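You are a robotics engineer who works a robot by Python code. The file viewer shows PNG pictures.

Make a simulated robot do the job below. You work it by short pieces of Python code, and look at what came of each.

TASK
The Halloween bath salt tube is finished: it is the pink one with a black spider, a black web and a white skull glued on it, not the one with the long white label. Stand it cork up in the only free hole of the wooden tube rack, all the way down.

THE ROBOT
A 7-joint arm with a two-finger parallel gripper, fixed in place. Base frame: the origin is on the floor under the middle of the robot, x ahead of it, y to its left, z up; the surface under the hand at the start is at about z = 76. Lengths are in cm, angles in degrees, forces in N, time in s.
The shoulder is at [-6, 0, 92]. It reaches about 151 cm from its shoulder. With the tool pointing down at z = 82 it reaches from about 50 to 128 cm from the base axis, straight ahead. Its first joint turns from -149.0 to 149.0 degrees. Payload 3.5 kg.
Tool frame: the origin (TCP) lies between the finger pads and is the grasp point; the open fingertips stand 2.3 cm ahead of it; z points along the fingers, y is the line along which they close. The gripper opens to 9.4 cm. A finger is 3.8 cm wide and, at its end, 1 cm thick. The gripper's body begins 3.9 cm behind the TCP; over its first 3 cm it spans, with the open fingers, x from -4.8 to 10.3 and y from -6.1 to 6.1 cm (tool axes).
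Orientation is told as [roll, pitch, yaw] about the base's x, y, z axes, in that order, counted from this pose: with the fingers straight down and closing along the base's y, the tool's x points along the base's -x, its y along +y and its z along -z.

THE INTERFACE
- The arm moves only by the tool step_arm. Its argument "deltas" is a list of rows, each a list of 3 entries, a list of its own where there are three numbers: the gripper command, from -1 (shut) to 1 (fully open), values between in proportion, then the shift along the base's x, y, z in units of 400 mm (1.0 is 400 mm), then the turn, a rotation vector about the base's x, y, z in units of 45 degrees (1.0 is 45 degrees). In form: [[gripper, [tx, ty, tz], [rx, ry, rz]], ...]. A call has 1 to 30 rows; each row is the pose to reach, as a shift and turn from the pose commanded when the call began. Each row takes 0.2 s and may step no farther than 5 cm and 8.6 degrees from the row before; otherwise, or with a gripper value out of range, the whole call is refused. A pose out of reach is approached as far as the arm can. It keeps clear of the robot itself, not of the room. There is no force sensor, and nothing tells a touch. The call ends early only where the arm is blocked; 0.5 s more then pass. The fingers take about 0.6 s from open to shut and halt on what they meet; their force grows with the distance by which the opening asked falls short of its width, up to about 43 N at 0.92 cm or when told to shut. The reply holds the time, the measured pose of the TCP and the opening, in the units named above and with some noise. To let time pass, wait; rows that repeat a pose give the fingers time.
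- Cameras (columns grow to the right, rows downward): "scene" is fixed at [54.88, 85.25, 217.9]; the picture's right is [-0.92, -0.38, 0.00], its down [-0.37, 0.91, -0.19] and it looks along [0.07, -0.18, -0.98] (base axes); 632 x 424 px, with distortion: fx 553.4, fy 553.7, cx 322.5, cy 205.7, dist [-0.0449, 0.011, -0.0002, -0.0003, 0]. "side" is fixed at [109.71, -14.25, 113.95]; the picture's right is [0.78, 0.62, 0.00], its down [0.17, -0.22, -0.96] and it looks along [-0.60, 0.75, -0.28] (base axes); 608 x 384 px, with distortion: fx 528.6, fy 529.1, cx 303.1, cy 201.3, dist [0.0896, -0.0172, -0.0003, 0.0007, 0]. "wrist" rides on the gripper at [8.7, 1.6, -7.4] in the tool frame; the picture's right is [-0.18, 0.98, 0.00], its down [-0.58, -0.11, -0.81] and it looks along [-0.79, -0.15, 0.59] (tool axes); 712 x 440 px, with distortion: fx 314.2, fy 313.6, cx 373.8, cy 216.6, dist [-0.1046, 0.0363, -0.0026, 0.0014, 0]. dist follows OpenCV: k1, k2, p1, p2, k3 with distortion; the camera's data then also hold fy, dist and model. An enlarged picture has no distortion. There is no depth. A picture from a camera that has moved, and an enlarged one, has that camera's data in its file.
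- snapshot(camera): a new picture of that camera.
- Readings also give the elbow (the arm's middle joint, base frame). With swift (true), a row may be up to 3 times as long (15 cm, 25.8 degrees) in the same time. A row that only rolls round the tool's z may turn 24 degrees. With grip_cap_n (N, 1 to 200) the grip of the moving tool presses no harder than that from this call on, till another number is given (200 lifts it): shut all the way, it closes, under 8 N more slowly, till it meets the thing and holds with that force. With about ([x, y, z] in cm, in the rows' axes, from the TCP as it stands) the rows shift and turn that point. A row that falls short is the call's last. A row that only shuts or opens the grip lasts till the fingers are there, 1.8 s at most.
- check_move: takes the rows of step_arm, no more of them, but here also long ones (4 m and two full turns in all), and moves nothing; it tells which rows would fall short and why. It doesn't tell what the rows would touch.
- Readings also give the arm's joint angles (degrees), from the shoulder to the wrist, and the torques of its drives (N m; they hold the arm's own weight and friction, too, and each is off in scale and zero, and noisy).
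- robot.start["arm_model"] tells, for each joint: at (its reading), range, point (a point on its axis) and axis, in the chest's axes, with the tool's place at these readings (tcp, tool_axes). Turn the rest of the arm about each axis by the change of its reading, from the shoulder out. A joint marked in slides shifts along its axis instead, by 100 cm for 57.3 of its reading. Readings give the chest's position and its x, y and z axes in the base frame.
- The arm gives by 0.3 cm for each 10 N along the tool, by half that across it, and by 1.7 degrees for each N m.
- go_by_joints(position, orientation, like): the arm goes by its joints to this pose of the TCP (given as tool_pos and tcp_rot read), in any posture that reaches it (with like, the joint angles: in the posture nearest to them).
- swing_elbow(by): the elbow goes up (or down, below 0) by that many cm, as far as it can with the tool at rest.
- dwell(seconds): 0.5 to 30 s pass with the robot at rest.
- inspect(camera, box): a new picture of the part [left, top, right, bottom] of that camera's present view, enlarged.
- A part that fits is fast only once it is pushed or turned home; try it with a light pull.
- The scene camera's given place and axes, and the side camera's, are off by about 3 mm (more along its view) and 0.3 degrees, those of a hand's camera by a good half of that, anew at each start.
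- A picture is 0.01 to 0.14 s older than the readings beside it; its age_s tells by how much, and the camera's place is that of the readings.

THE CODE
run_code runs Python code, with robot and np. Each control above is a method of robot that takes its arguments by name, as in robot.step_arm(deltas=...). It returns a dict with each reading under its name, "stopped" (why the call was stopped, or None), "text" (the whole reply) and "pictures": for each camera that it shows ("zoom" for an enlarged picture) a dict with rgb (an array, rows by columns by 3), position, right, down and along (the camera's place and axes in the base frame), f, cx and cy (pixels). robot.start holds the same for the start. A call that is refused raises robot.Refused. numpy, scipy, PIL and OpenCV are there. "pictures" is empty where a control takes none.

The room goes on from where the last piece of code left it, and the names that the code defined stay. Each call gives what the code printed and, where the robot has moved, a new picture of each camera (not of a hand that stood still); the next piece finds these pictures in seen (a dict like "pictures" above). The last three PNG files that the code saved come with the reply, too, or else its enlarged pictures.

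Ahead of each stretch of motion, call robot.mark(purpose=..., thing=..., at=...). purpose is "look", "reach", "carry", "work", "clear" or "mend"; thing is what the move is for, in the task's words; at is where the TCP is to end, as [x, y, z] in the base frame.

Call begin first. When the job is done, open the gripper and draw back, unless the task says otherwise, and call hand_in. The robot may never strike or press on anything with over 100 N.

Request:
begin()

```text
The code runs in /workdir/runs/start0.
time_s: 0.0
tool_pos: [39.91, 78.8, 104.62]
tcp_rot: [-0.1, 0.1, 0.0]
opening: 9.4
joint angles: [-59.7, 108.2, 11.9, 12.2, 0.0, -108.2, 59.7]
joint torques: [-4.11, 34.59, 12.78, 9.3, 0.11, -0.38, -0.17]
elbow: [35.05, 70.3, 118.93]
chest position: [-5.98, 0.16, 91.83]
chest axes: [[1.0, 0.0, 0.0004], [0.0, 1.0, -0.0015], [-0.0004, 0.0015, 1.0]]
at 0 s; pictures: scene, wrist, side
```

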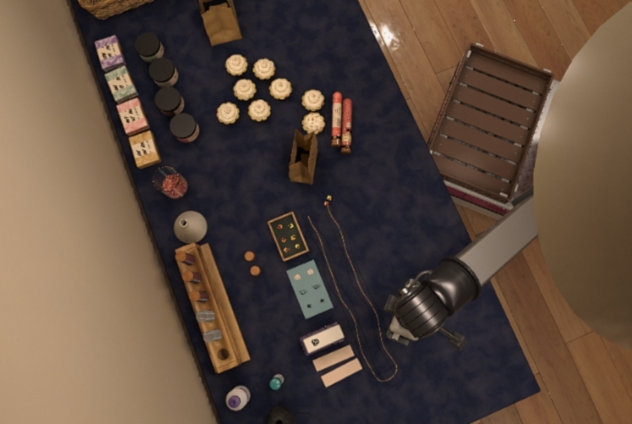

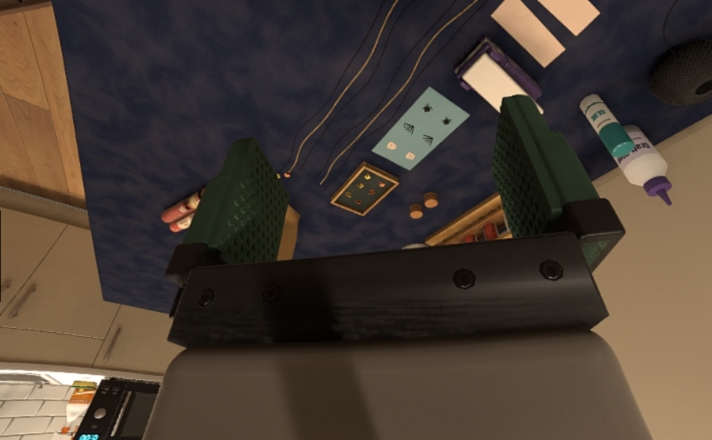

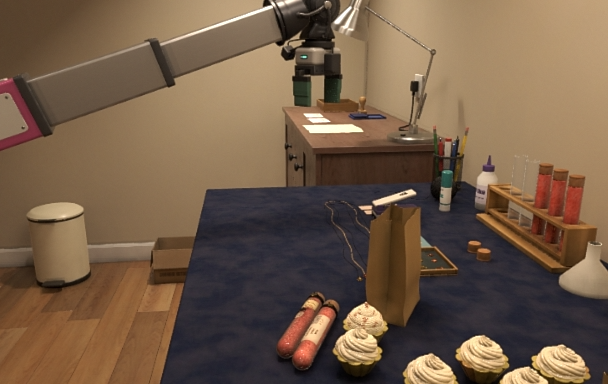

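```python
from PIL import Image
import cv2, json
def save(p,name):
    Image.fromarray(p['rgb']).save(name)
print({k:v for k,v in robot.start.items() if k not in('pictures','text')})
for k,p in robot.start['pictures'].items(): print(k,{a:b for a,b in p.items() if a!='rgb'})
r1=robot.inspect(camera='scene',box=[290,80,390,170]); z1=r1['pictures']['zoom']; save(z1,'a.png')
print(r1['text']); print({a:b for a,b in z1.items() if a!='rgb'})
r2=robot.inspect(camera='side',box=[260,275,400,380]); z2=r2['pictures']['zoom']; save(z2,'b.png')
r3=robot.inspect(camera='side',box=[460,140,608,280]); z3=r3['pictures']['zoom']; save(z3,'c.png')
```

```text
{'stopped': None, 'time_s': 0.0, 'tool_pos': [39.91, 78.8, 104.62], 'tcp_rot': [-0.1, 0.1, 0.0], 'opening': 9.4, 'joint angles': [-59.7, 108.2, 11.9, 12.2, 0.0, -108.2, 59.7], 'joint torques': [-4.11, 34.59, 12.78, 9.3, 0.11, -0.38, -0.17], 'elbow': [35.05, 70.3, 118.93], 'chest position': [-5.98, 0.16, 91.83], 'chest axes': [[1.0, 0.0, 0.0004], [0.0, 1.0, -0.0015], [-0.0004, 0.0015, 1.0]], 'arm_model': {'at': [-59.72, 108.25, 11.89, 12.18, 0.01, -108.22, 59.73], 'range': [[-147.0, 147.0], [38.0, 138.0], [0.0, 23.0], [0.0, 23.0], [-164.0, 164.0], [-115.0, 115.0], [-172.0, 172.0]], 'point': [[0.03, -0.12, -12.91], [0.04, -0.14, 0.09], [30.1, 51.3, 19.81], [41.24, 70.37, 27.12], [41.24, 70.37, 27.12], [46.03, 78.57, 30.26], [46.03, 78.58, 23.76]], 'axis': [[-0.0004, 0.0015, -1.0], [0.8636, -0.5042, -0.0011], [0.479, 0.8197, 0.3141], [0.479, 0.8197, 0.3141], [0.479, 0.8197, 0.3141], [0.8636, -0.5042, -0.0013], [-0.0004, 0.0019, -1.0]], 'slides': [False, False, True, True, False, False, False], 'tcp': [46.03, 78.6, 13.06], 'tool_axes': [[-1.0, 0.0001, 0.0004], [0.0001, 1.0, 0.0019], [-0.0004, 0.0019, -1.0]]}}
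scene {'position': array([ 54.88,  85.25, 217.9 ]), 'right': array([-0.9249, -0.3801,  0.    ]), 'down': array([-0.373 ,  0.9077, -0.1921]), 'along': array([ 0.073 , -0.1777, -0.9814]), 'f': 553.4, 'cx': 322.5, 'cy': 205.7, 'fy': 553.7, 'dist': array([-0.0449,  0.011 , -0.0002, -0.0003,  0.    ]), 'model': 'radial', 'age_s': 0.03}
wrist {'position': array([ 31.27,  80.6 , 112.09]), 'right': array([ 0.1842,  0.9829, -0.0017]), 'down': array([ 0.5799, -0.1073,  0.8076]), 'along': array([ 0.7936, -0.1497, -0.5898]), 'f': 314.2, 'cx': 373.8, 'cy': 216.6, 'fy': 313.6, 'dist': array([-0.1046,  0.0363, -0.0026,  0.0014,  0.    ]), 'model': 'radial', 'age_s': 0.038}
side {'position': array([109.71, -14.25, 113.95]), 'right': array([0.7842, 0.6205, 0.    ]), 'down': array([ 0.173 , -0.2186, -0.9604]), 'along': array([-0.5959,  0.7531, -0.2788]), 'f': 528.6, 'cx': 303.1, 'cy': 201.3, 'fy': 529.1, 'dist': array([ 0.0896, -0.0172, -0.0003,  0.0007,  0.    ]), 'model': 'radial', 'age_s': 0.03}
4.67 times; it has an f, cx and cy of its own
{'position': array([ 54.88,  85.25, 217.9 ]), 'right': array([-0.9249, -0.3801,  0.    ]), 'down': array([-0.373 ,  0.9077, -0.1921]), 'along': array([ 0.073 , -0.1777, -0.9814]), 'f': 2583.1, 'cx': 233.9, 'cy': 587.9, 'age_s': 0.03}
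at 0 s; pictures: a.png, b.png, c.png
```

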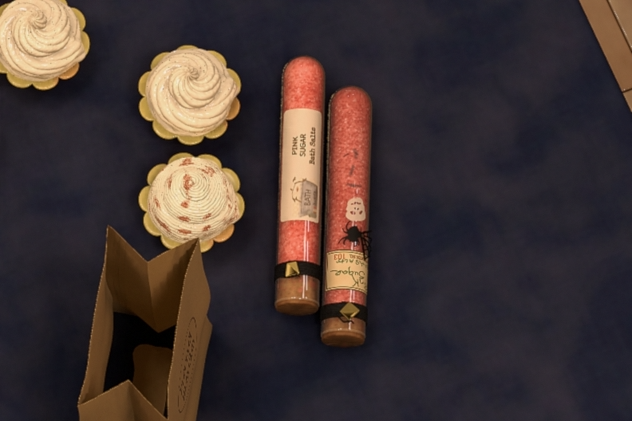

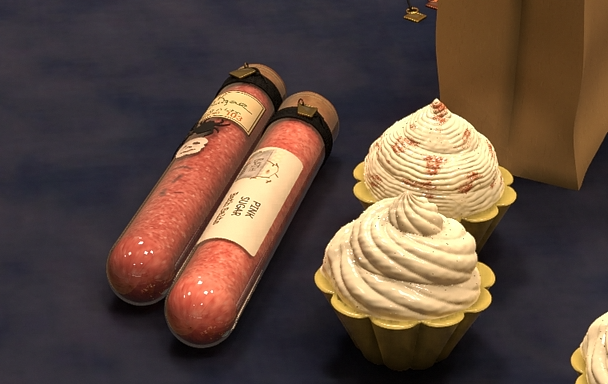

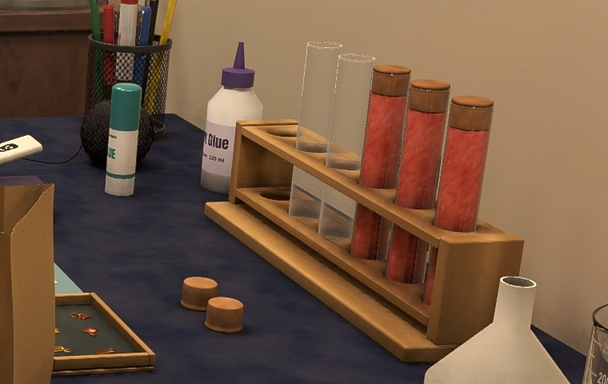

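```python
def insp(cam,box,name):
    r=robot.inspect(camera=cam,box=box); z=r['pictures']['zoom']; save(z,name); print(name,r['text'],z['f'],z['cx'],z['cy'],z['rgb'].shape); return z
z4=insp('scene',[165,235,275,385],'a.png')
z5=insp('scene',[190,315,270,385],'b.png')
z6=insp('side',[470,160,550,240],'c.png')
```

```text
a.png 2.78 times; it has an f, cx and cy of its own 1539.8 602.8 -81.6 (421, 632, 3)
b.png 5.93 times; it has an f, cx and cy of its own 3279.8 867.2 -648.7 (421, 632, 3)
c.png 4.85 times; it has an f, cx and cy of its own 2562.8 -684.0 198.0 (384, 608, 3)
at 0 s; pictures: a.png, b.png, c.png
```

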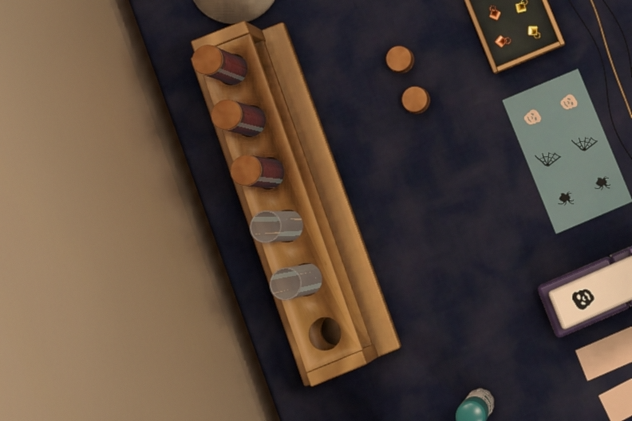

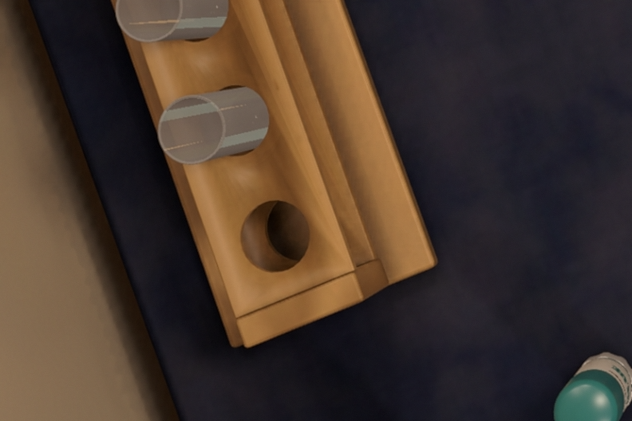

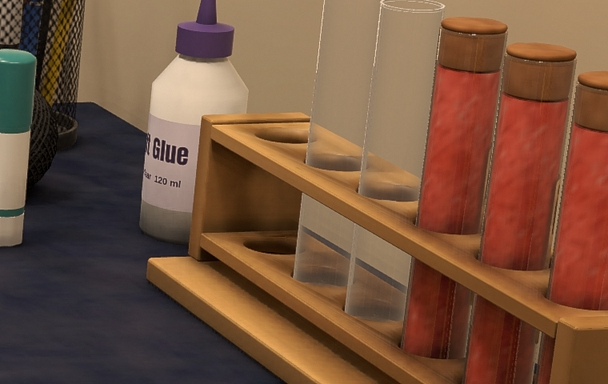

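```python
def ray(p,u,v):
    if 'dist' in p and p.get('dist') is not None:
        K=np.array([[p['f'],0,p['cx']],[0,p.get('fy',p['f']),p['cy']],[0,0,1]])
        x,y=cv2.undistortPointsIter(np.array([[[u,v]]],float),K,np.array(p['dist'],float),None,None,(3,100,1e-10))[0,0]
    else:
        x=(u-p['cx'])/p['f']; y=(v-p['cy'])/p['f']
    d=x*np.array(p['right'])+y*np.array(p['down'])+np.array(p['along'])
    return np.array(p['position'],float), d/np.linalg.norm(d)
def onz(p,u,v,z):
    o,d=ray(p,u,v); return o+d*(z-o[2])/d[2]
def tri(*obs):
    A=np.zeros((3,3));b=np.zeros(3);rs=[]
    for p,u,v in obs:
        o,d=ray(p,u,v);M=np.eye(3)-np.outer(d,d);A+=M;b+=M@o;rs.append((o,M))
    X=np.linalg.solve(A,b)
    return X,[round(float(np.linalg.norm(M@(X-o))),2) for o,M in rs]
def proj(p,X):
    X=np.atleast_2d(np.array(X,float))-np.array(p['position'])
    x=X@np.array(p['right']);y=X@np.array(p['down']);z=X@np.array(p['along'])
    x=x/z;y=y/z
    if 'dist' in p and p.get('dist') is not None:
        k1,k2,p1,p2,k3=p['dist'];r2=x*x+y*y;k=1+k1*r2+k2*r2**2+k3*r2**3
        x,y=x*k+2*p1*x*y+p2*(r2+2*x*x), y*k+p1*(r2+2*y*y)+2*p2*x*y
    return np.stack([x*p['f']+p['cx'],y*p.get('fy',p['f'])+p['cy']],1)
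np.set_printoptions(precision=2,suppress=True)
print('hole',tri((z5,275.5,236),(z6,287,134)))
print('cork3',tri((z4,244,170),(z6,475,25)))
print('cork2',tri((z4,225,115),(z6,541,50)))
print('cork1',tri((z4,206,59),(z3,472,101)))
print('clear1 top',tri((z4,286,285),(z3,324,44)))
print('clear2 top',tri((z4,265,227),(z3,356,57)))
print('loose corks',tri((z4,399,58),(z3,224,303)),tri((z4,415,99),(z3,199,283)))
print('base corner',tri((z5,437,264),(z6,149,260)))
print('skull',tri((z1,356,209),(z2,192,147)))
print('charm',tri((z1,348,311),(z2,243,72)))
print('charm2',tri((z1,292,269),(z2,307,110)))
print('spider',tri((z1,353,234),(z2,205,128)))
for n,(u,v) in dict(botH=(350,87),corkH=(343,344),botL=(303,56),corkL=(297,313),l=(327,200),r=(370,200),l2=(282,200),r2=(322,200)).items(): print(n,onz(z1,u,v,77.4))
print('lower hole', onz(z6,280,243,78))
z7=insp('scene',[315,85,375,160],'a.png')
z8=insp('side',[270,285,350,375],'b.png')
z9=insp('scene',[320,115,365,160],'c.png')
```

```text
hole (array([ 73.43, 103.04,  83.75]), [0.49, 0.49])
cork3 (array([83.53, 92.71, 92.02]), [0.37, 0.37])
cork2 (array([86.82, 89.28, 92.07]), [0.38, 0.38])
cork1 (array([90.18, 85.73, 92.05]), [0.37, 0.37])
clear1 top (array([76.7 , 99.7 , 91.86]), [0.43, 0.43])
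clear2 top (array([80.1 , 96.19, 91.87]), [0.38, 0.38])
loose corks (array([78.01, 79.06, 77.46]), [0.44, 0.44]) (array([75.17, 81.93, 77.4 ]), [0.44, 0.44])
base corner (array([ 67.73, 102.48,  76.69]), [0.54, 0.54])
skull (array([67.59, 37.38, 78.23]), [0.51, 0.51])
charm (array([65.7 , 43.17, 78.51]), [0.43, 0.43])
charm2 (array([69.58, 42.09, 78.49]), [0.48, 0.48])
spider (array([67.16, 38.81, 78.28]), [0.46, 0.46])
botH [70.32 30.07 77.4 ]
corkH [64.97 44.49 77.4 ]
botL [73.54 29.34 77.4 ]
corkL [68.05 43.79 77.4 ]
l [68.99 36.91 77.4 ]
r [66.72 35.98 77.4 ]
l2 [71.37 37.89 77.4 ]
r2 [69.26 37.02 77.4 ]
lower hole [ 73.49 105.23  78.  ]
a.png 5.61 times; it has an f, cx and cy of its own 3102.1 189.4 677.5 (421, 632, 3)
b.png 4.33 times; it has an f, cx and cy of its own 2290.4 274.1 -361.4 (384, 608, 3)
c.png 9.35 times; it has an f, cx and cy of its own 5176.0 128.2 848.9 (421, 632, 3)
at 0 s; pictures: a.png, b.png, c.png
```

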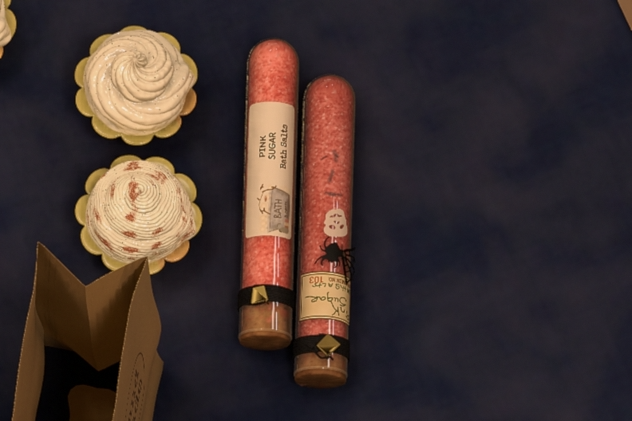

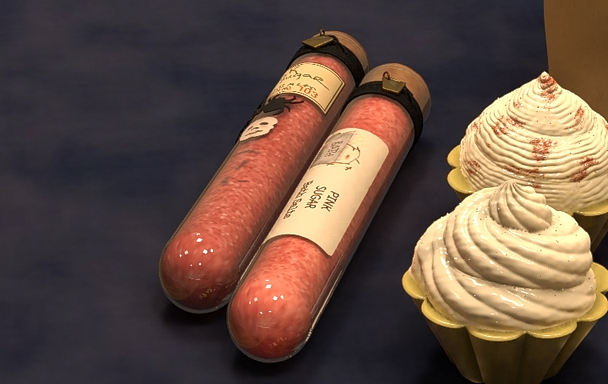

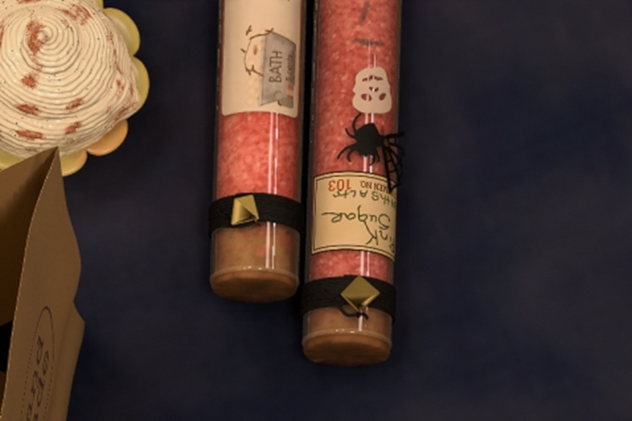

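```python
z10=insp('side',[260,0,380,120],'a.png')
z11=insp('scene',[370,250,490,360],'b.png')
z12=insp('side',[340,190,450,335],'c.png')
```

```text
a.png 3.26 times; it has an f, cx and cy of its own 1724.3 249.3 647.7 (384, 608, 3)
b.png 3.79 times; it has an f, cx and cy of its own 2098.0 -94.2 -168.0 (421, 632, 3)
c.png 2.67 times; it has an f, cx and cy of its own 1409.0 60.7 29.9 (384, 608, 3)
at 0 s; pictures: a.png, b.png, c.png
```

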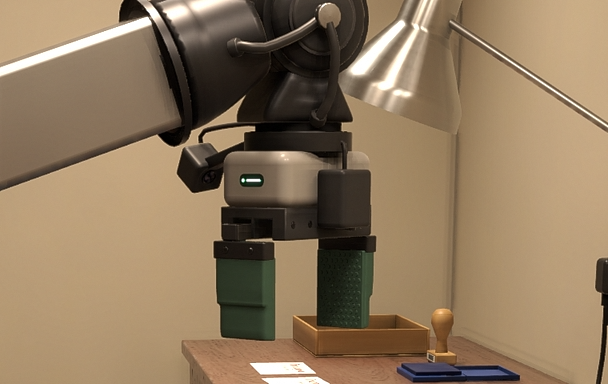

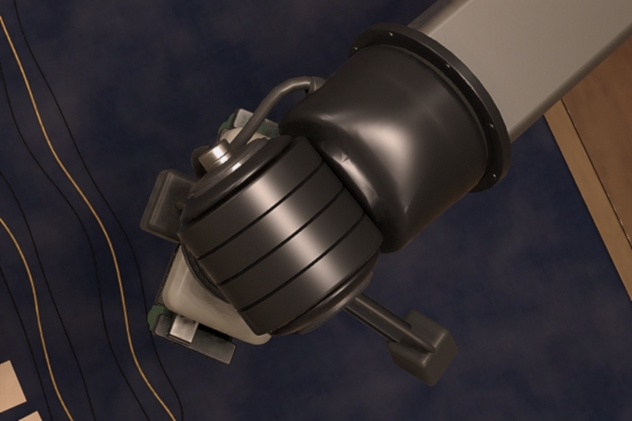

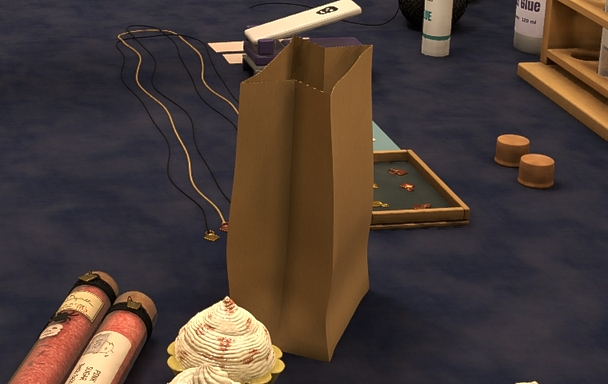

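```python
z13=insp('scene',[275,115,360,195],'a.png')
z14=insp('wrist',[150,110,330,290],'b.png')
z15=insp('wrist',[470,80,650,280],'c.png')
print({a:b for a,b in z14.items() if a!='rgb'})
```

```text
a.png 5.26 times; it has an f, cx and cy of its own 2911.5 342.2 477.5 (421, 632, 3)
b.png 2.32 times; it has an f, cx and cy of its own 728.8 682.2 260.8 (443, 712, 3)
c.png 2.07 times; it has an f, cx and cy of its own 648.9 -49.2 300.6 (443, 712, 3)
{'position': array([ 31.27,  80.6 , 112.09]), 'right': array([ 0.18,  0.98, -0.  ]), 'down': array([ 0.58, -0.11,  0.81]), 'along': array([ 0.79, -0.15, -0.59]), 'f': 728.8, 'cx': 682.2, 'cy': 260.8, 'age_s': 0.038}
at 0 s; pictures: a.png, b.png, c.png
```

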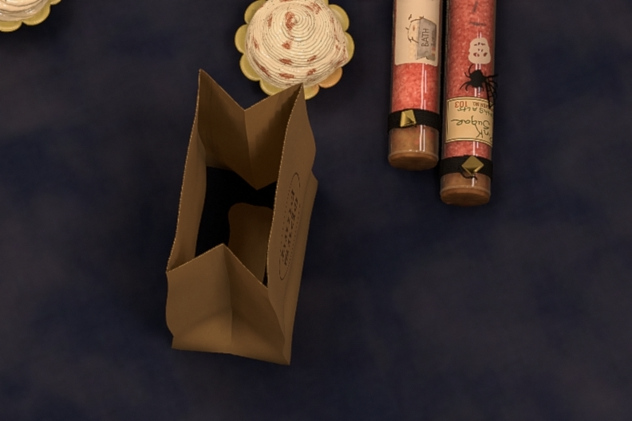

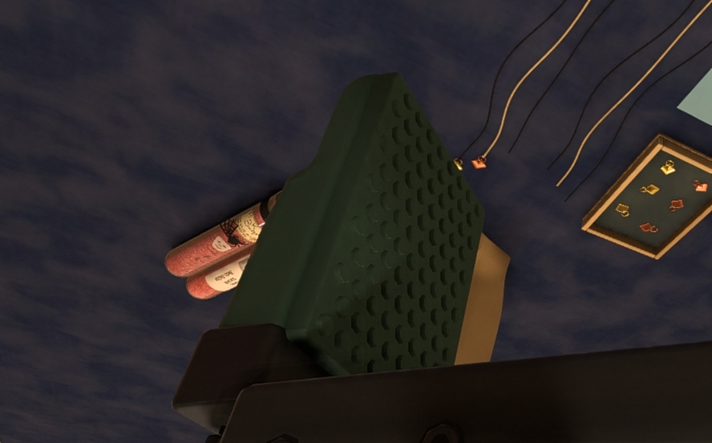

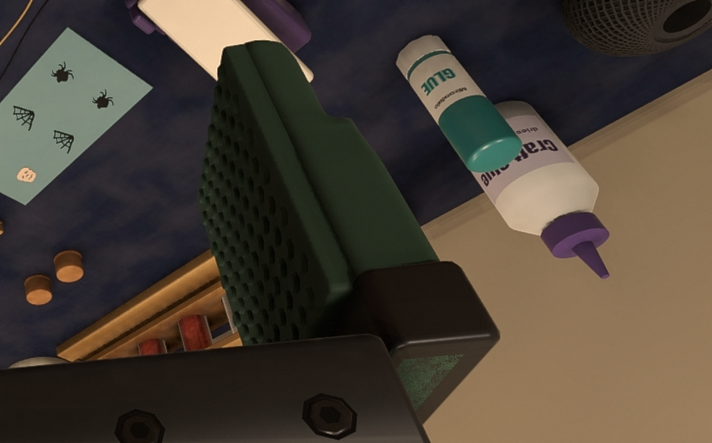

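```python
from scipy.spatial.transform import Rotation as Rot
R0=np.diag([-1.,1,-1])
def Rtool(rpy): return Rot.from_euler('xyz',rpy,degrees=True).as_matrix()@R0
print('bag top near-tube',tri((z13,303,83),(z12,241,82)))
print('bag top 2',tri((z13,200,69),(z12,331,91)))
print('bag top 3',tri((z13,167,271),(z12,372,45)))
print('bag top 4',tri((z13,267,288),(z12,296,37)))
print('bag bottom',onz(z13,318,180,76),onz(z13,290,365,76),onz(z13,172,348,76), onz(z12,330,362,76), onz(z12,369,290,76))
S=robot.start
p0=np.array(S['tool_pos']);Rt=Rtool(S['tcp_rot'])
for y in(-4.7,4.7):
  for x in(1.9,-1.9):
    X=p0+Rt@np.array([x,y,2.3]); print(x,y,proj(z14 if y<0 else z15,X),proj(z10,X),proj(z11,X))
for y in(-5.7,):
  for x in(1.9,-1.9):
    X=p0+Rt@np.array([x,y,2.3]); print(x,y,proj(z14 if y<0 else z15,X),proj(z10,X))
print('wrist: loose corks',proj(z15,[78.01,79.06,77.46]),proj(z15,[75.17,81.93,77.4]))
z16=insp('side',[285,65,350,115],'a.png')
z17=insp('wrist',[320,70,480,230],'b.png')
z18=insp('scene',[235,185,345,325],'c.png')
```

```text
bag top near-tube (array([73.35, 46.17, 90.84]), [0.44, 0.44])
bag top 2 (array([77.94, 47.35, 90.98]), [0.44, 0.44])
bag top 3 (array([75.64, 56.64, 90.79]), [0.43, 0.43])
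bag top 4 (array([71.22, 55.69, 90.69]), [0.49, 0.49])
bag bottom [72.41 45.81 76.  ] [70.03 55.24 76.  ] [75.83 56.68 76.  ] [79.27 47.36 76.  ] [77.06 56.35 76.  ]
1.9 -4.7 [[372.24  63.02]] [[227.66 332.6 ]] [[270.5  169.58]]
-1.9 -4.7 [[468.04 208.72]] [[273.83 336.51]] [[205.17 142.78]]
1.9 4.7 [[200.2   39.35]] [[313.05 321.86]] [[209.24 333.7 ]]
-1.9 4.7 [[178.38 201.09]] [[358.07 325.33]] [[143.11 306.09]]
1.9 -5.7 [[317.41  71.91]] [[217.94 333.82]]
-1.9 -5.7 [[423.14 214.43]] [[264.23 337.78]]
wrist: loose corks [[ 31.2  292.76]] [[ 62.12 268.79]]
a.png 7.78 times; it has an f, cx and cy of its own 4112.6 192.3 1052.6 (384, 608, 3)
b.png 2.69 times; it has an f, cx and cy of its own 844.5 283.3 405.7 (443, 712, 3)
c.png 3.00 times; it has an f, cx and cy of its own 1661.7 413.8 62.1 (421, 632, 3)
at 0 s; pictures: a.png, b.png, c.png
```

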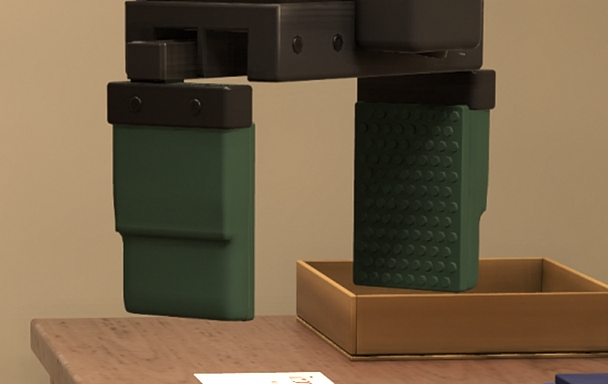

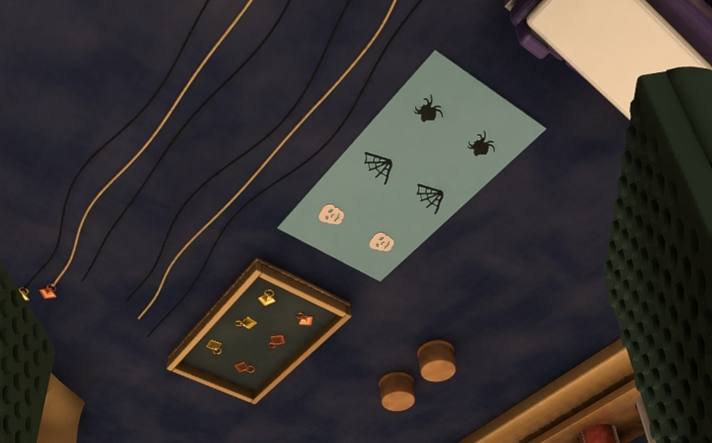

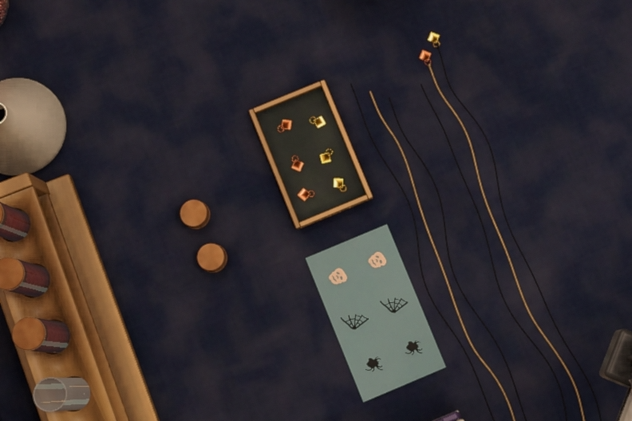

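```python
from scipy.optimize import least_squares
def tag(z,cam,reading=None):
    z['cam']=cam
    if reading is not None: z['tp']=np.array(reading['tool_pos'],float); z['tR']=Rtool(reading['tcp_rot'])
    return z
for z in(z1,z4,z5,z7,z9,z11,z13,z18): tag(z,'scene',S)
for z in(z2,z3,z6,z8,z10,z12,z16): tag(z,'side',S)
for z in(z14,z15,z17): tag(z,'wrist',S)
CI={'scene':0,'side':1,'wrist':2}
def corr(p,c):
    d=c[CI[p['cam']]]
    A=np.array([p['right'],p['down'],p['along']],float).T
    U,_,Vt=np.linalg.svd(A);A=U@Vt
    q=dict(p);q['position']=np.array(p['position'])+A@d[:3]
    B=A@Rot.from_rotvec(np.radians(d[3:])).as_matrix()
    q['right'],q['down'],q['along']=B.T
    return q
PTS={
'hole':[(z5,275.5,236),(z6,287,134)],
'c3':[(z4,244,170),(z6,475,25)],'c2':[(z4,225,115),(z6,541,50)],'c1':[(z4,206,59),(z3,472,101)],
'cl1':[(z4,286,285),(z3,324,44)],'cl2':[(z4,265,227),(z3,356,57)],
'lc1':[(z18,194,214),(z12,537,159),(z17,397,398)],'lc2':[(z18,210.5,258),(z12,512,140),(z17,437,368)],
'bc':[(z5,437,264),(z6,149,260)],
'skull':[(z7,335,222),(z8,259,129)],
'bag1':[(z13,303,83),(z12,241,82)],'bag2':[(z13,200,69),(z12,331,91)],'bag3':[(z13,167,271),(z12,372,45)],
'card1':[(z17,435,50),(z18,445,368)],'card2':[(z17,546,128),(z18,364,402)],'card3':[(z17,381,281),(z18,305,258)],'card4':[(z17,277,228),(z18,386,225)],
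'sk1':[(z17,331,214),(z18,377,260)],'sk2':[(z17,381,242),(z18,338,276)],
'cho':[(z17,47,292),(z18,425,56),(z12,225,227)],'chy':[(z17,24,294),(z18,434,38),(z12,211,236)],
'tr1':[(z18,249,110),(z17,255,404),(z12,468,208)],'tr2':[(z18,324,81),(z17,166,367)],'tr4':[(z18,297,228),(z17,351,312),(z12,410,150)],
}
FLAT=['card1','card2','card3','card4','sk1','sk2']
# finger pad corners: (picture, sx, sy, half opening, u, v)
FING=[(z14,1,-1,4.7,398,73),(z14,-1,-1,4.7,484,212),(z15,1,1,4.7,222,47),(z15,-1,1,4.7,200,200),
      (z16,-1,-1,4.7,255,320),(z16,1,1,4.7,354,286),(z16,-1,1,4.7,460,292)]
def BA(verbose=True):
    names=list(PTS);X0=np.array([tri(*PTS[n])[0] for n in names])
    sig=np.array([[.3,.3,.5,.3,.3,.3]]*2+[[.2,.2,.25,.2,.2,.2]])
    def res(x,det=False):
        c=x[:18].reshape(3,6);hw,tz,zt,dy=x[18:22];X=x[22:].reshape(-1,3)
        r=list((c/sig).ravel())+[(hw-1.85)/.1,(tz-2.3)/.05,(zt-76.05)/.3,dy/.1];D={};cache={}
        def C(p):
            if id(p) not in cache: cache[id(p)]=corr(p,c)
            return cache[id(p)]
        for n,P in zip(names,X):
            for p,u,v in PTS[n]:
                e=(proj(C(p),P)[0]-[u,v]);s=1.5 if p['cam']!='wrist' else 2.5
                r+=list(e/s);D.setdefault(n,[]).append(e.round(1).tolist())
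            if n in FLAT: r.append((P[2]-zt)/.03)
        for i,(p,sx,sy,h,u,v) in enumerate(FING):
            P=p['tp']+p['tR']@np.array([sx*hw,sy*(h+dy),tz]);e=proj(C(p),P)[0]-[u,v];r+=list(e/3);D['f%d'%i]=e.round(1).tolist()
        return D if det else np.array(r)
    s=least_squares(res,np.r_[np.zeros(18),1.85,2.3,76.05,0,X0.ravel()],loss='soft_l1',f_scale=2)
    c=s.x[:18].reshape(3,6);W=dict(zip(names,s.x[22:].reshape(-1,3)))
    if verbose:
        print(c,s.x[18:22],s.cost);D=res(s.x,True)
        for n in D: print(n,W.get(n,''),D[n])
    return c,W
cal,W=BA()
```

```text
[[-0.15  0.    0.26 -0.03 -0.24  0.08]
 [ 0.01 -0.06 -0.1   0.1  -0.13  0.07]
 [-0.37 -0.05 -0.13 -0.02 -0.09  0.13]] [ 1.84  2.3  76.03  0.06] 8.823135353864723
hole [ 73.61 103.13  84.  ] [[-0.7, -0.1], [-0.8, 0.1]]
c3 [83.67 92.85 92.24] [[0.7, 0.1], [0.3, -0.0]]
c2 [86.96 89.44 92.29] [[0.4, 0.1], [0.2, -0.0]]
c1 [90.33 85.91 92.26] [[0.4, 0.1], [0.3, -0.0]]
cl1 [76.87 99.8  92.11] [[-0.0, -0.0], [-0.0, 0.0]]
cl2 [80.26 96.31 92.11] [[0.6, 0.1], [0.5, -0.1]]
lc1 [78.19 79.31 77.65] [[-0.0, -0.3], [-0.5, 0.4], [1.5, 1.1]]
lc2 [75.35 82.13 77.61] [[0.9, -0.4], [0.5, 0.2], [1.3, 0.4]]
bc [ 67.93 102.55  76.95] [[-1.0, -0.0], [-1.1, 0.1]]
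skull [67.88 37.53 78.33] [[-0.3, 0.1], [-0.2, -0.0]]
bag1 [73.54 46.36 90.98] [[-0.4, 0.1], [-0.4, -0.0]]
bag2 [78.13 47.56 91.11] [[-0.6, 0.0], [-0.6, -0.0]]
bag3 [75.82 56.83 90.94] [[-0.2, 0.0], [-0.2, -0.0]]
card1 [53.73 83.07 76.03] [[0.8, 0.5], [0.5, -0.3]]
card2 [58.96 88.28 76.03] [[-0.3, -0.0], [-0.1, 0.2]]
card3 [68.21 79.13 76.03] [[-0.6, 0.0], [-0.1, 0.3]]
card4 [62.92 73.87 76.03] [[0.9, -0.2], [0.2, -0.5]]
sk1 [62.49 76.95 76.03] [[-0.0, 0.1], [0.0, 0.0]]
sk2 [65.04 79.46 76.03] [[-0.3, -0.3], [-0.2, 0.1]]
cho [65.3  59.   76.05] [[-0.3, -0.6], [1.3, -0.3], [1.2, -0.1]]
chy [65.25 57.33 75.98] [[-2.9, -0.3], [0.1, 0.7], [0.9, 0.0]]
tr1 [77.45 69.34 77.15] [[0.5, 0.0], [-0.9, -1.1], [0.8, -0.3]]
tr2 [72.52 64.53 77.1 ] [[0.4, -0.5], [1.2, -0.0]]
tr4 [69.69 77.11 76.98] [[0.4, 0.5], [-0.3, 1.3], [0.1, 0.4]]
f0  [-1.0, -0.7]
f1  [0.6, -1.7]
f2  [1.0, 0.5]
f3  [-2.3, 1.2]
f4  [0.5, -0.0]
f5  [1.2, -1.3]
f6  [-1.2, 0.6]
at 0 s; pictures: none, as the robot has not moved
```

```python
C=lambda p:corr(p,cal)
zc=77.3
for n,pp in dict(H=[(303,110),(355,110),(294,372),(347,372),(330,75),(320,387)],L=[(247,80),(299,80),(239,330),(291,330),(274,39),(264,349)]).items():
    P=[onz(C(z7),u,v,zc) for u,v in pp]; print(n,np.array(P)[:,:2].tolist().__repr__()[:0],(P[0]+P[1])/2,(P[2]+P[3])/2,np.linalg.norm(P[0]-P[1]),np.linalg.norm(P[2]-P[3]),P[4],P[5])
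def circ(c,ax,r,n=60):
    ax=np.array(ax,float);ax/=np.linalg.norm(ax);e=np.cross(ax,[0.3,0.1,1] if abs(ax[2])<.9 else [1,0,0]);e/=np.linalg.norm(e);f=np.cross(ax,e);t=np.linspace(0,2*np.pi,n)
    return np.array(c)+r*(np.outer(np.cos(t),e)+np.outer(np.sin(t),f))
def tubelines(p,top,bot,r=1.25):
    top=np.array(top,float);bot=np.array(bot,float);a=(top-bot)/np.linalg.norm(top-bot);cb=bot+a*r
    v=cb-p['position'];n=np.cross(a,v);n/=np.linalg.norm(n)
    return [circ(top,a,r),circ(cb,v,r),np.array([cb+n*r,top+n*r]),np.array([cb-n*r,top-n*r])]
def overlay(p,lines,name,k=2,col=(0,255,0)):
    im=cv2.resize(p['rgb'],None,fx=k,fy=k,interpolation=cv2.INTER_CUBIC).copy()
    for L in lines:
        uv=(proj(p,L)+.5)*k-.5
        cv2.polylines(im,[np.round(uv*16).astype(np.int32)],False,col,1,cv2.LINE_AA,4)
    Image.fromarray(im).save(name)
Ht=onz(C(z7),320,380,zc);Hb=onz(C(z7),330,75,zc);Lt=onz(C(z7),264.5,342,zc);Lb=onz(C(z7),274,39,zc)
print(Ht,Hb,np.linalg.norm(Ht-Hb),Lt,Lb,np.linalg.norm(Lt-Lb))
for z,n in((z7,'a.png'),(z8,'b.png'),(z14,'c.png')):
    overlay(C(z),tubelines(C(z),Ht,Hb)+tubelines(C(z),Lt,Lb),n)
```

```text
H  [70.31 32.07 77.3 ] [65.85 44.29 77.3 ] 2.484697905044842 2.4900034302392844 [70.92 30.4  77.3 ] [65.6  44.98 77.3 ]
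L  [73.36 31.67 77.3 ] [69.03 43.38 77.3 ] 2.4899801219203526 2.450013810704631 [74.09 29.72 77.3 ] [68.73 44.26 77.3 ]
[65.72 44.67 77.3 ] [70.92 30.4  77.3 ] 15.180431038216218 [68.83 43.93 77.3 ] [74.09 29.72 77.3 ] 15.151947945062739
at 0 s; pictures: a.png, b.png, c.png
```

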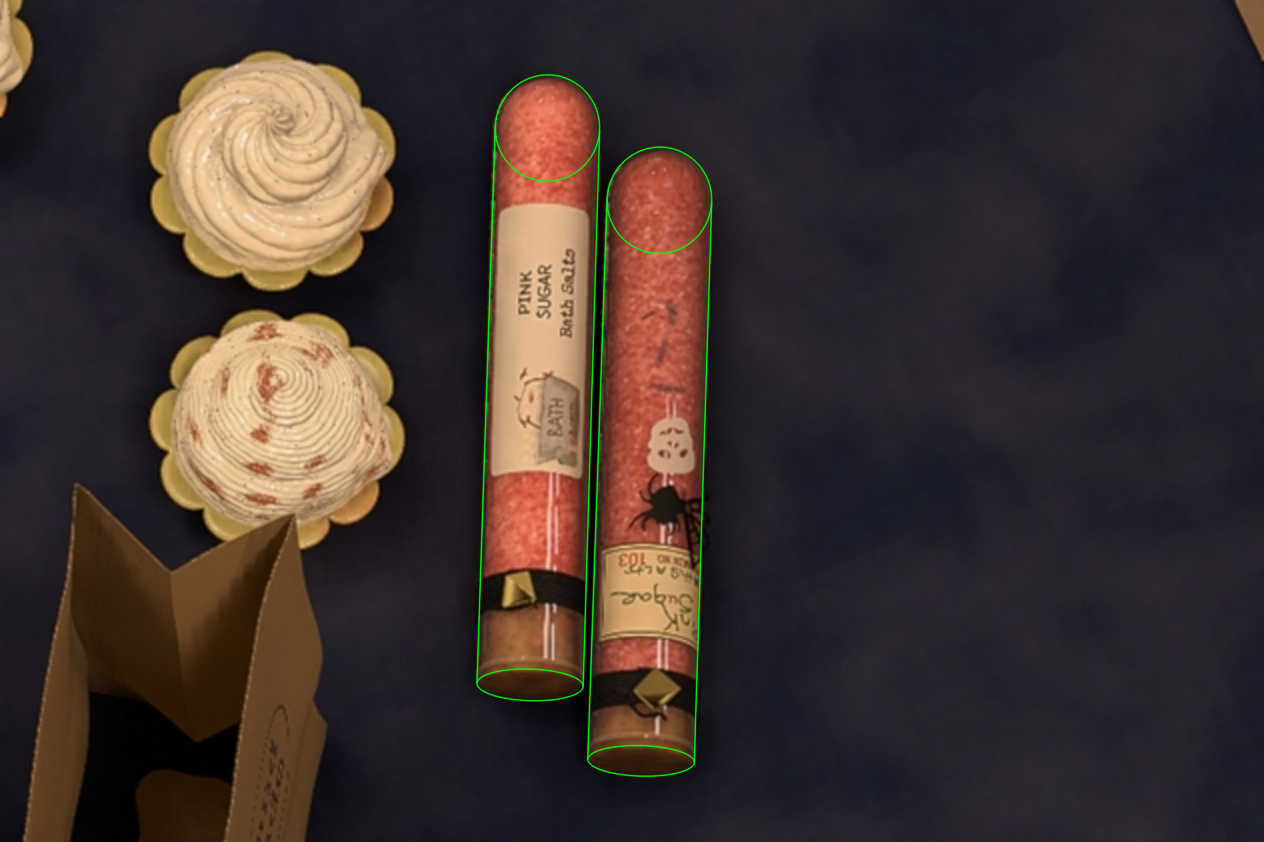

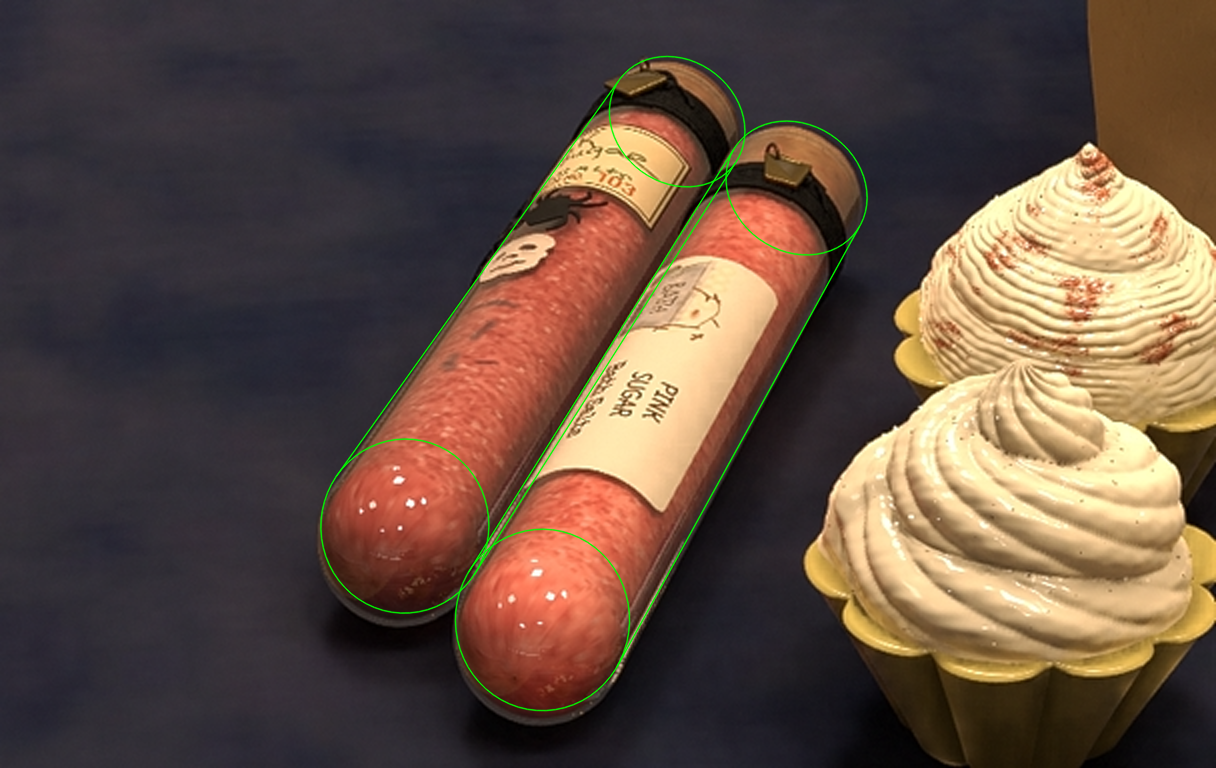

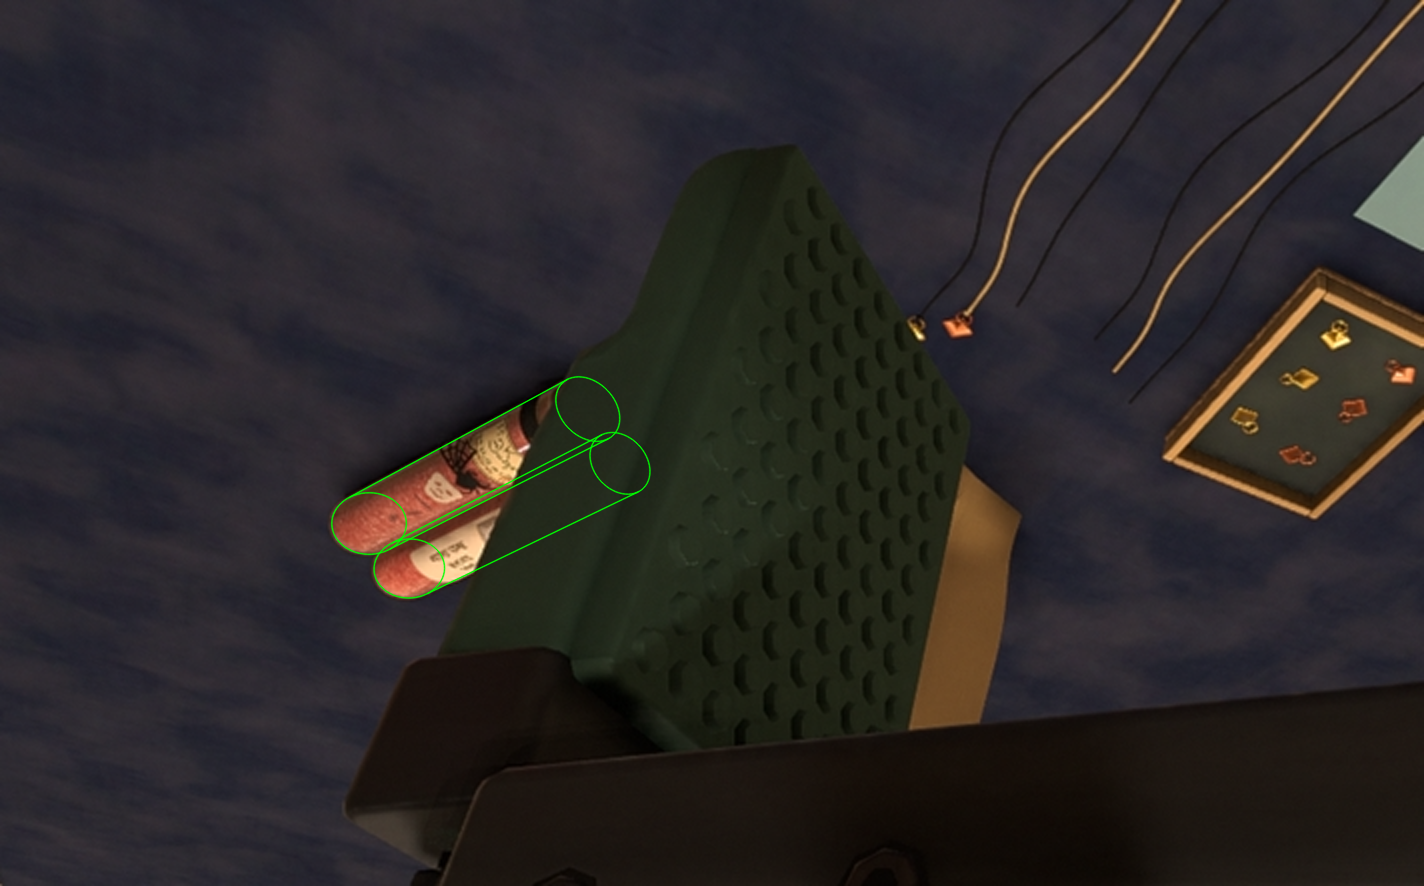

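```python
from scipy.spatial.transform import Slerp
a=np.array([-0.342,0.940,0]);b=np.array([0.940,0.342,0]);Z=np.array([0,0,1.])
cmdP=np.array(S['tool_pos'],float);cmdR=Rot.from_euler('xyz',[0,0,0],degrees=True)
G=lambda w:float(np.clip(2*w/9.4-1,-1,1))
def mkrows(Ps,Rs,gs):
    return [[float(g),((np.array(P)-cmdP)/40).tolist(),((R*cmdR.inv()).as_rotvec(degrees=True)/45).tolist()] for P,R,g in zip(Ps,Rs,gs)]
def steps(Ps,Rs):
    P=[cmdP]+list(Ps);R=[cmdR]+list(Rs)
    return max(np.linalg.norm(P[i+1]-P[i]) for i in range(len(Ps))),max(np.degrees((R[i+1]*R[i].inv()).magnitude()) for i in range(len(Ps)))
def show(r):
    print({k:r[k] for k in('stopped','time_s','tool_pos','tcp_rot','opening','joint angles','joint torques')})
def go(Ps,Rs,gs,**kw):
    global cmdP,cmdR,last
    r=robot.step_arm(deltas=mkrows(Ps,Rs,gs),**kw);cmdP=np.array(Ps[-1],float);cmdR=Rs[-1];last=r;show(r);return r
def ease(n):
    t=np.arange(1,n+1)/n;return t*t*(3-2*t)
def bez(pts,s):
    pts=[np.array(p,float) for p in pts]
    while len(pts)>1: pts=[p*(1-s)+q*s for p,q in zip(pts[:-1],pts[1:])]
    return pts[0]
def wi(cam,box,name):
    r=robot.inspect(camera=cam,box=box);z=r['pictures']['zoom'];save(z,name);return tag(z,cam,r if 'tool_pos' in r else last)
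grip=Ht+a*0.42;hover=np.array([grip[0],grip[1],83.5])
ss=ease(18)
Ps=[bez([cmdP,[50,64,103],hover+[-2,1,11],hover],s) for s in ss]
Rs=[Rot.from_euler('z',-70*min(1,s/0.97),degrees=True) for s in ss]
gs=[G(9.4+(4.2-9.4)*min(1,s/0.8)) for s in ss]
print(hover,steps(Ps,Rs));print(robot.check_move(deltas=mkrows(Ps,Rs,gs))['text'])
robot.mark(purpose='reach',thing='Halloween bath salt tube',at=[float(grip[0]),float(grip[1]),78.6])
r=go(Ps,Rs,gs)
```

```text
[65.58 45.06 83.5 ] (np.float64(4.572274223920738), np.float64(5.988997779757629))
every row is in reach
{'stopped': None, 'time_s': 4.5, 'tool_pos': [65.8, 45.18, 83.57], 'tcp_rot': [0.0, 0.0, -70.2], 'opening': 4.21, 'joint angles': [-32.1, 96.1, 8.8, 9.1, 0.0, -96.1, 102.2], 'joint torques': [-3.48, 31.99, 4.59, 2.93, 0.16, -0.47, -0.35]}
at 4 s; pictures: scene, wrist, side
```

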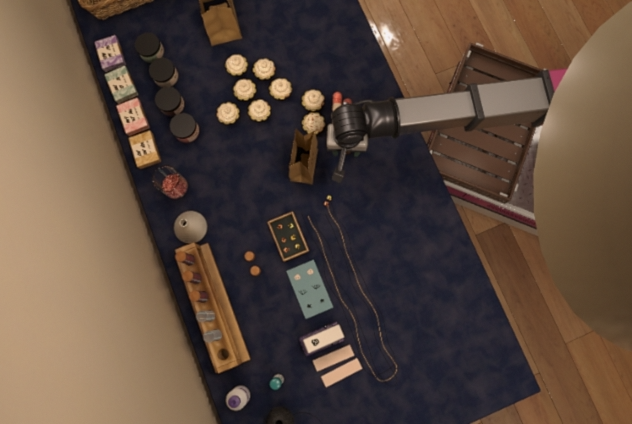

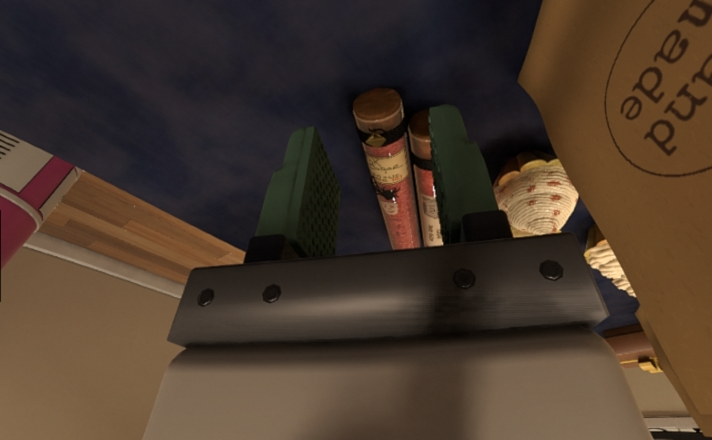

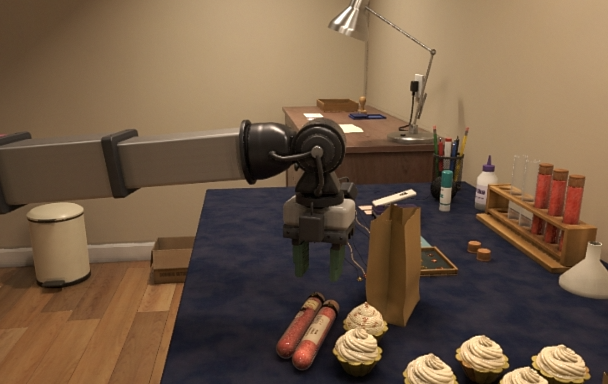

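```python
rr=robot.inspect(camera='wrist',box=[290,70,490,220]);print({k:v for k,v in rr.items() if k!='pictures'})
w1=wi('wrist',[290,70,490,220],'a.png');s1=wi('side',[275,235,365,325],'b.png')
def finglines(tp,tR,op,hw=1.87):
    L=[]
    for sy in(-1,1):
        for y in(op/2,op/2+1):
            L.append(np.array([tp+tR@np.array([x,sy*y,z]) for x,z in((hw,-2),(hw,2.3),(-hw,2.3),(-hw,-2))]))
    return L
for z,n in((w1,'a2.png'),(s1,'b2.png')):
    overlay(C(z),tubelines(C(z),Ht,Hb)+tubelines(C(z),Lt,Lb)+finglines(z['tp'],z['tR'],4.21+.1),n)
print(w1['position'],w1['tp'],seen['wrist']['position'])
```

```text
{'stopped': None, 'text': '2.86 times; it has an f, cx and cy of its own', '2.86 times; it has an f, cx and cy of its own': ''}
[64.27 53.68 91.12] [65.8  45.18 83.57] [64.27 53.68 91.12]
at 4 s; pictures: b.png, a2.png, b2.png
```

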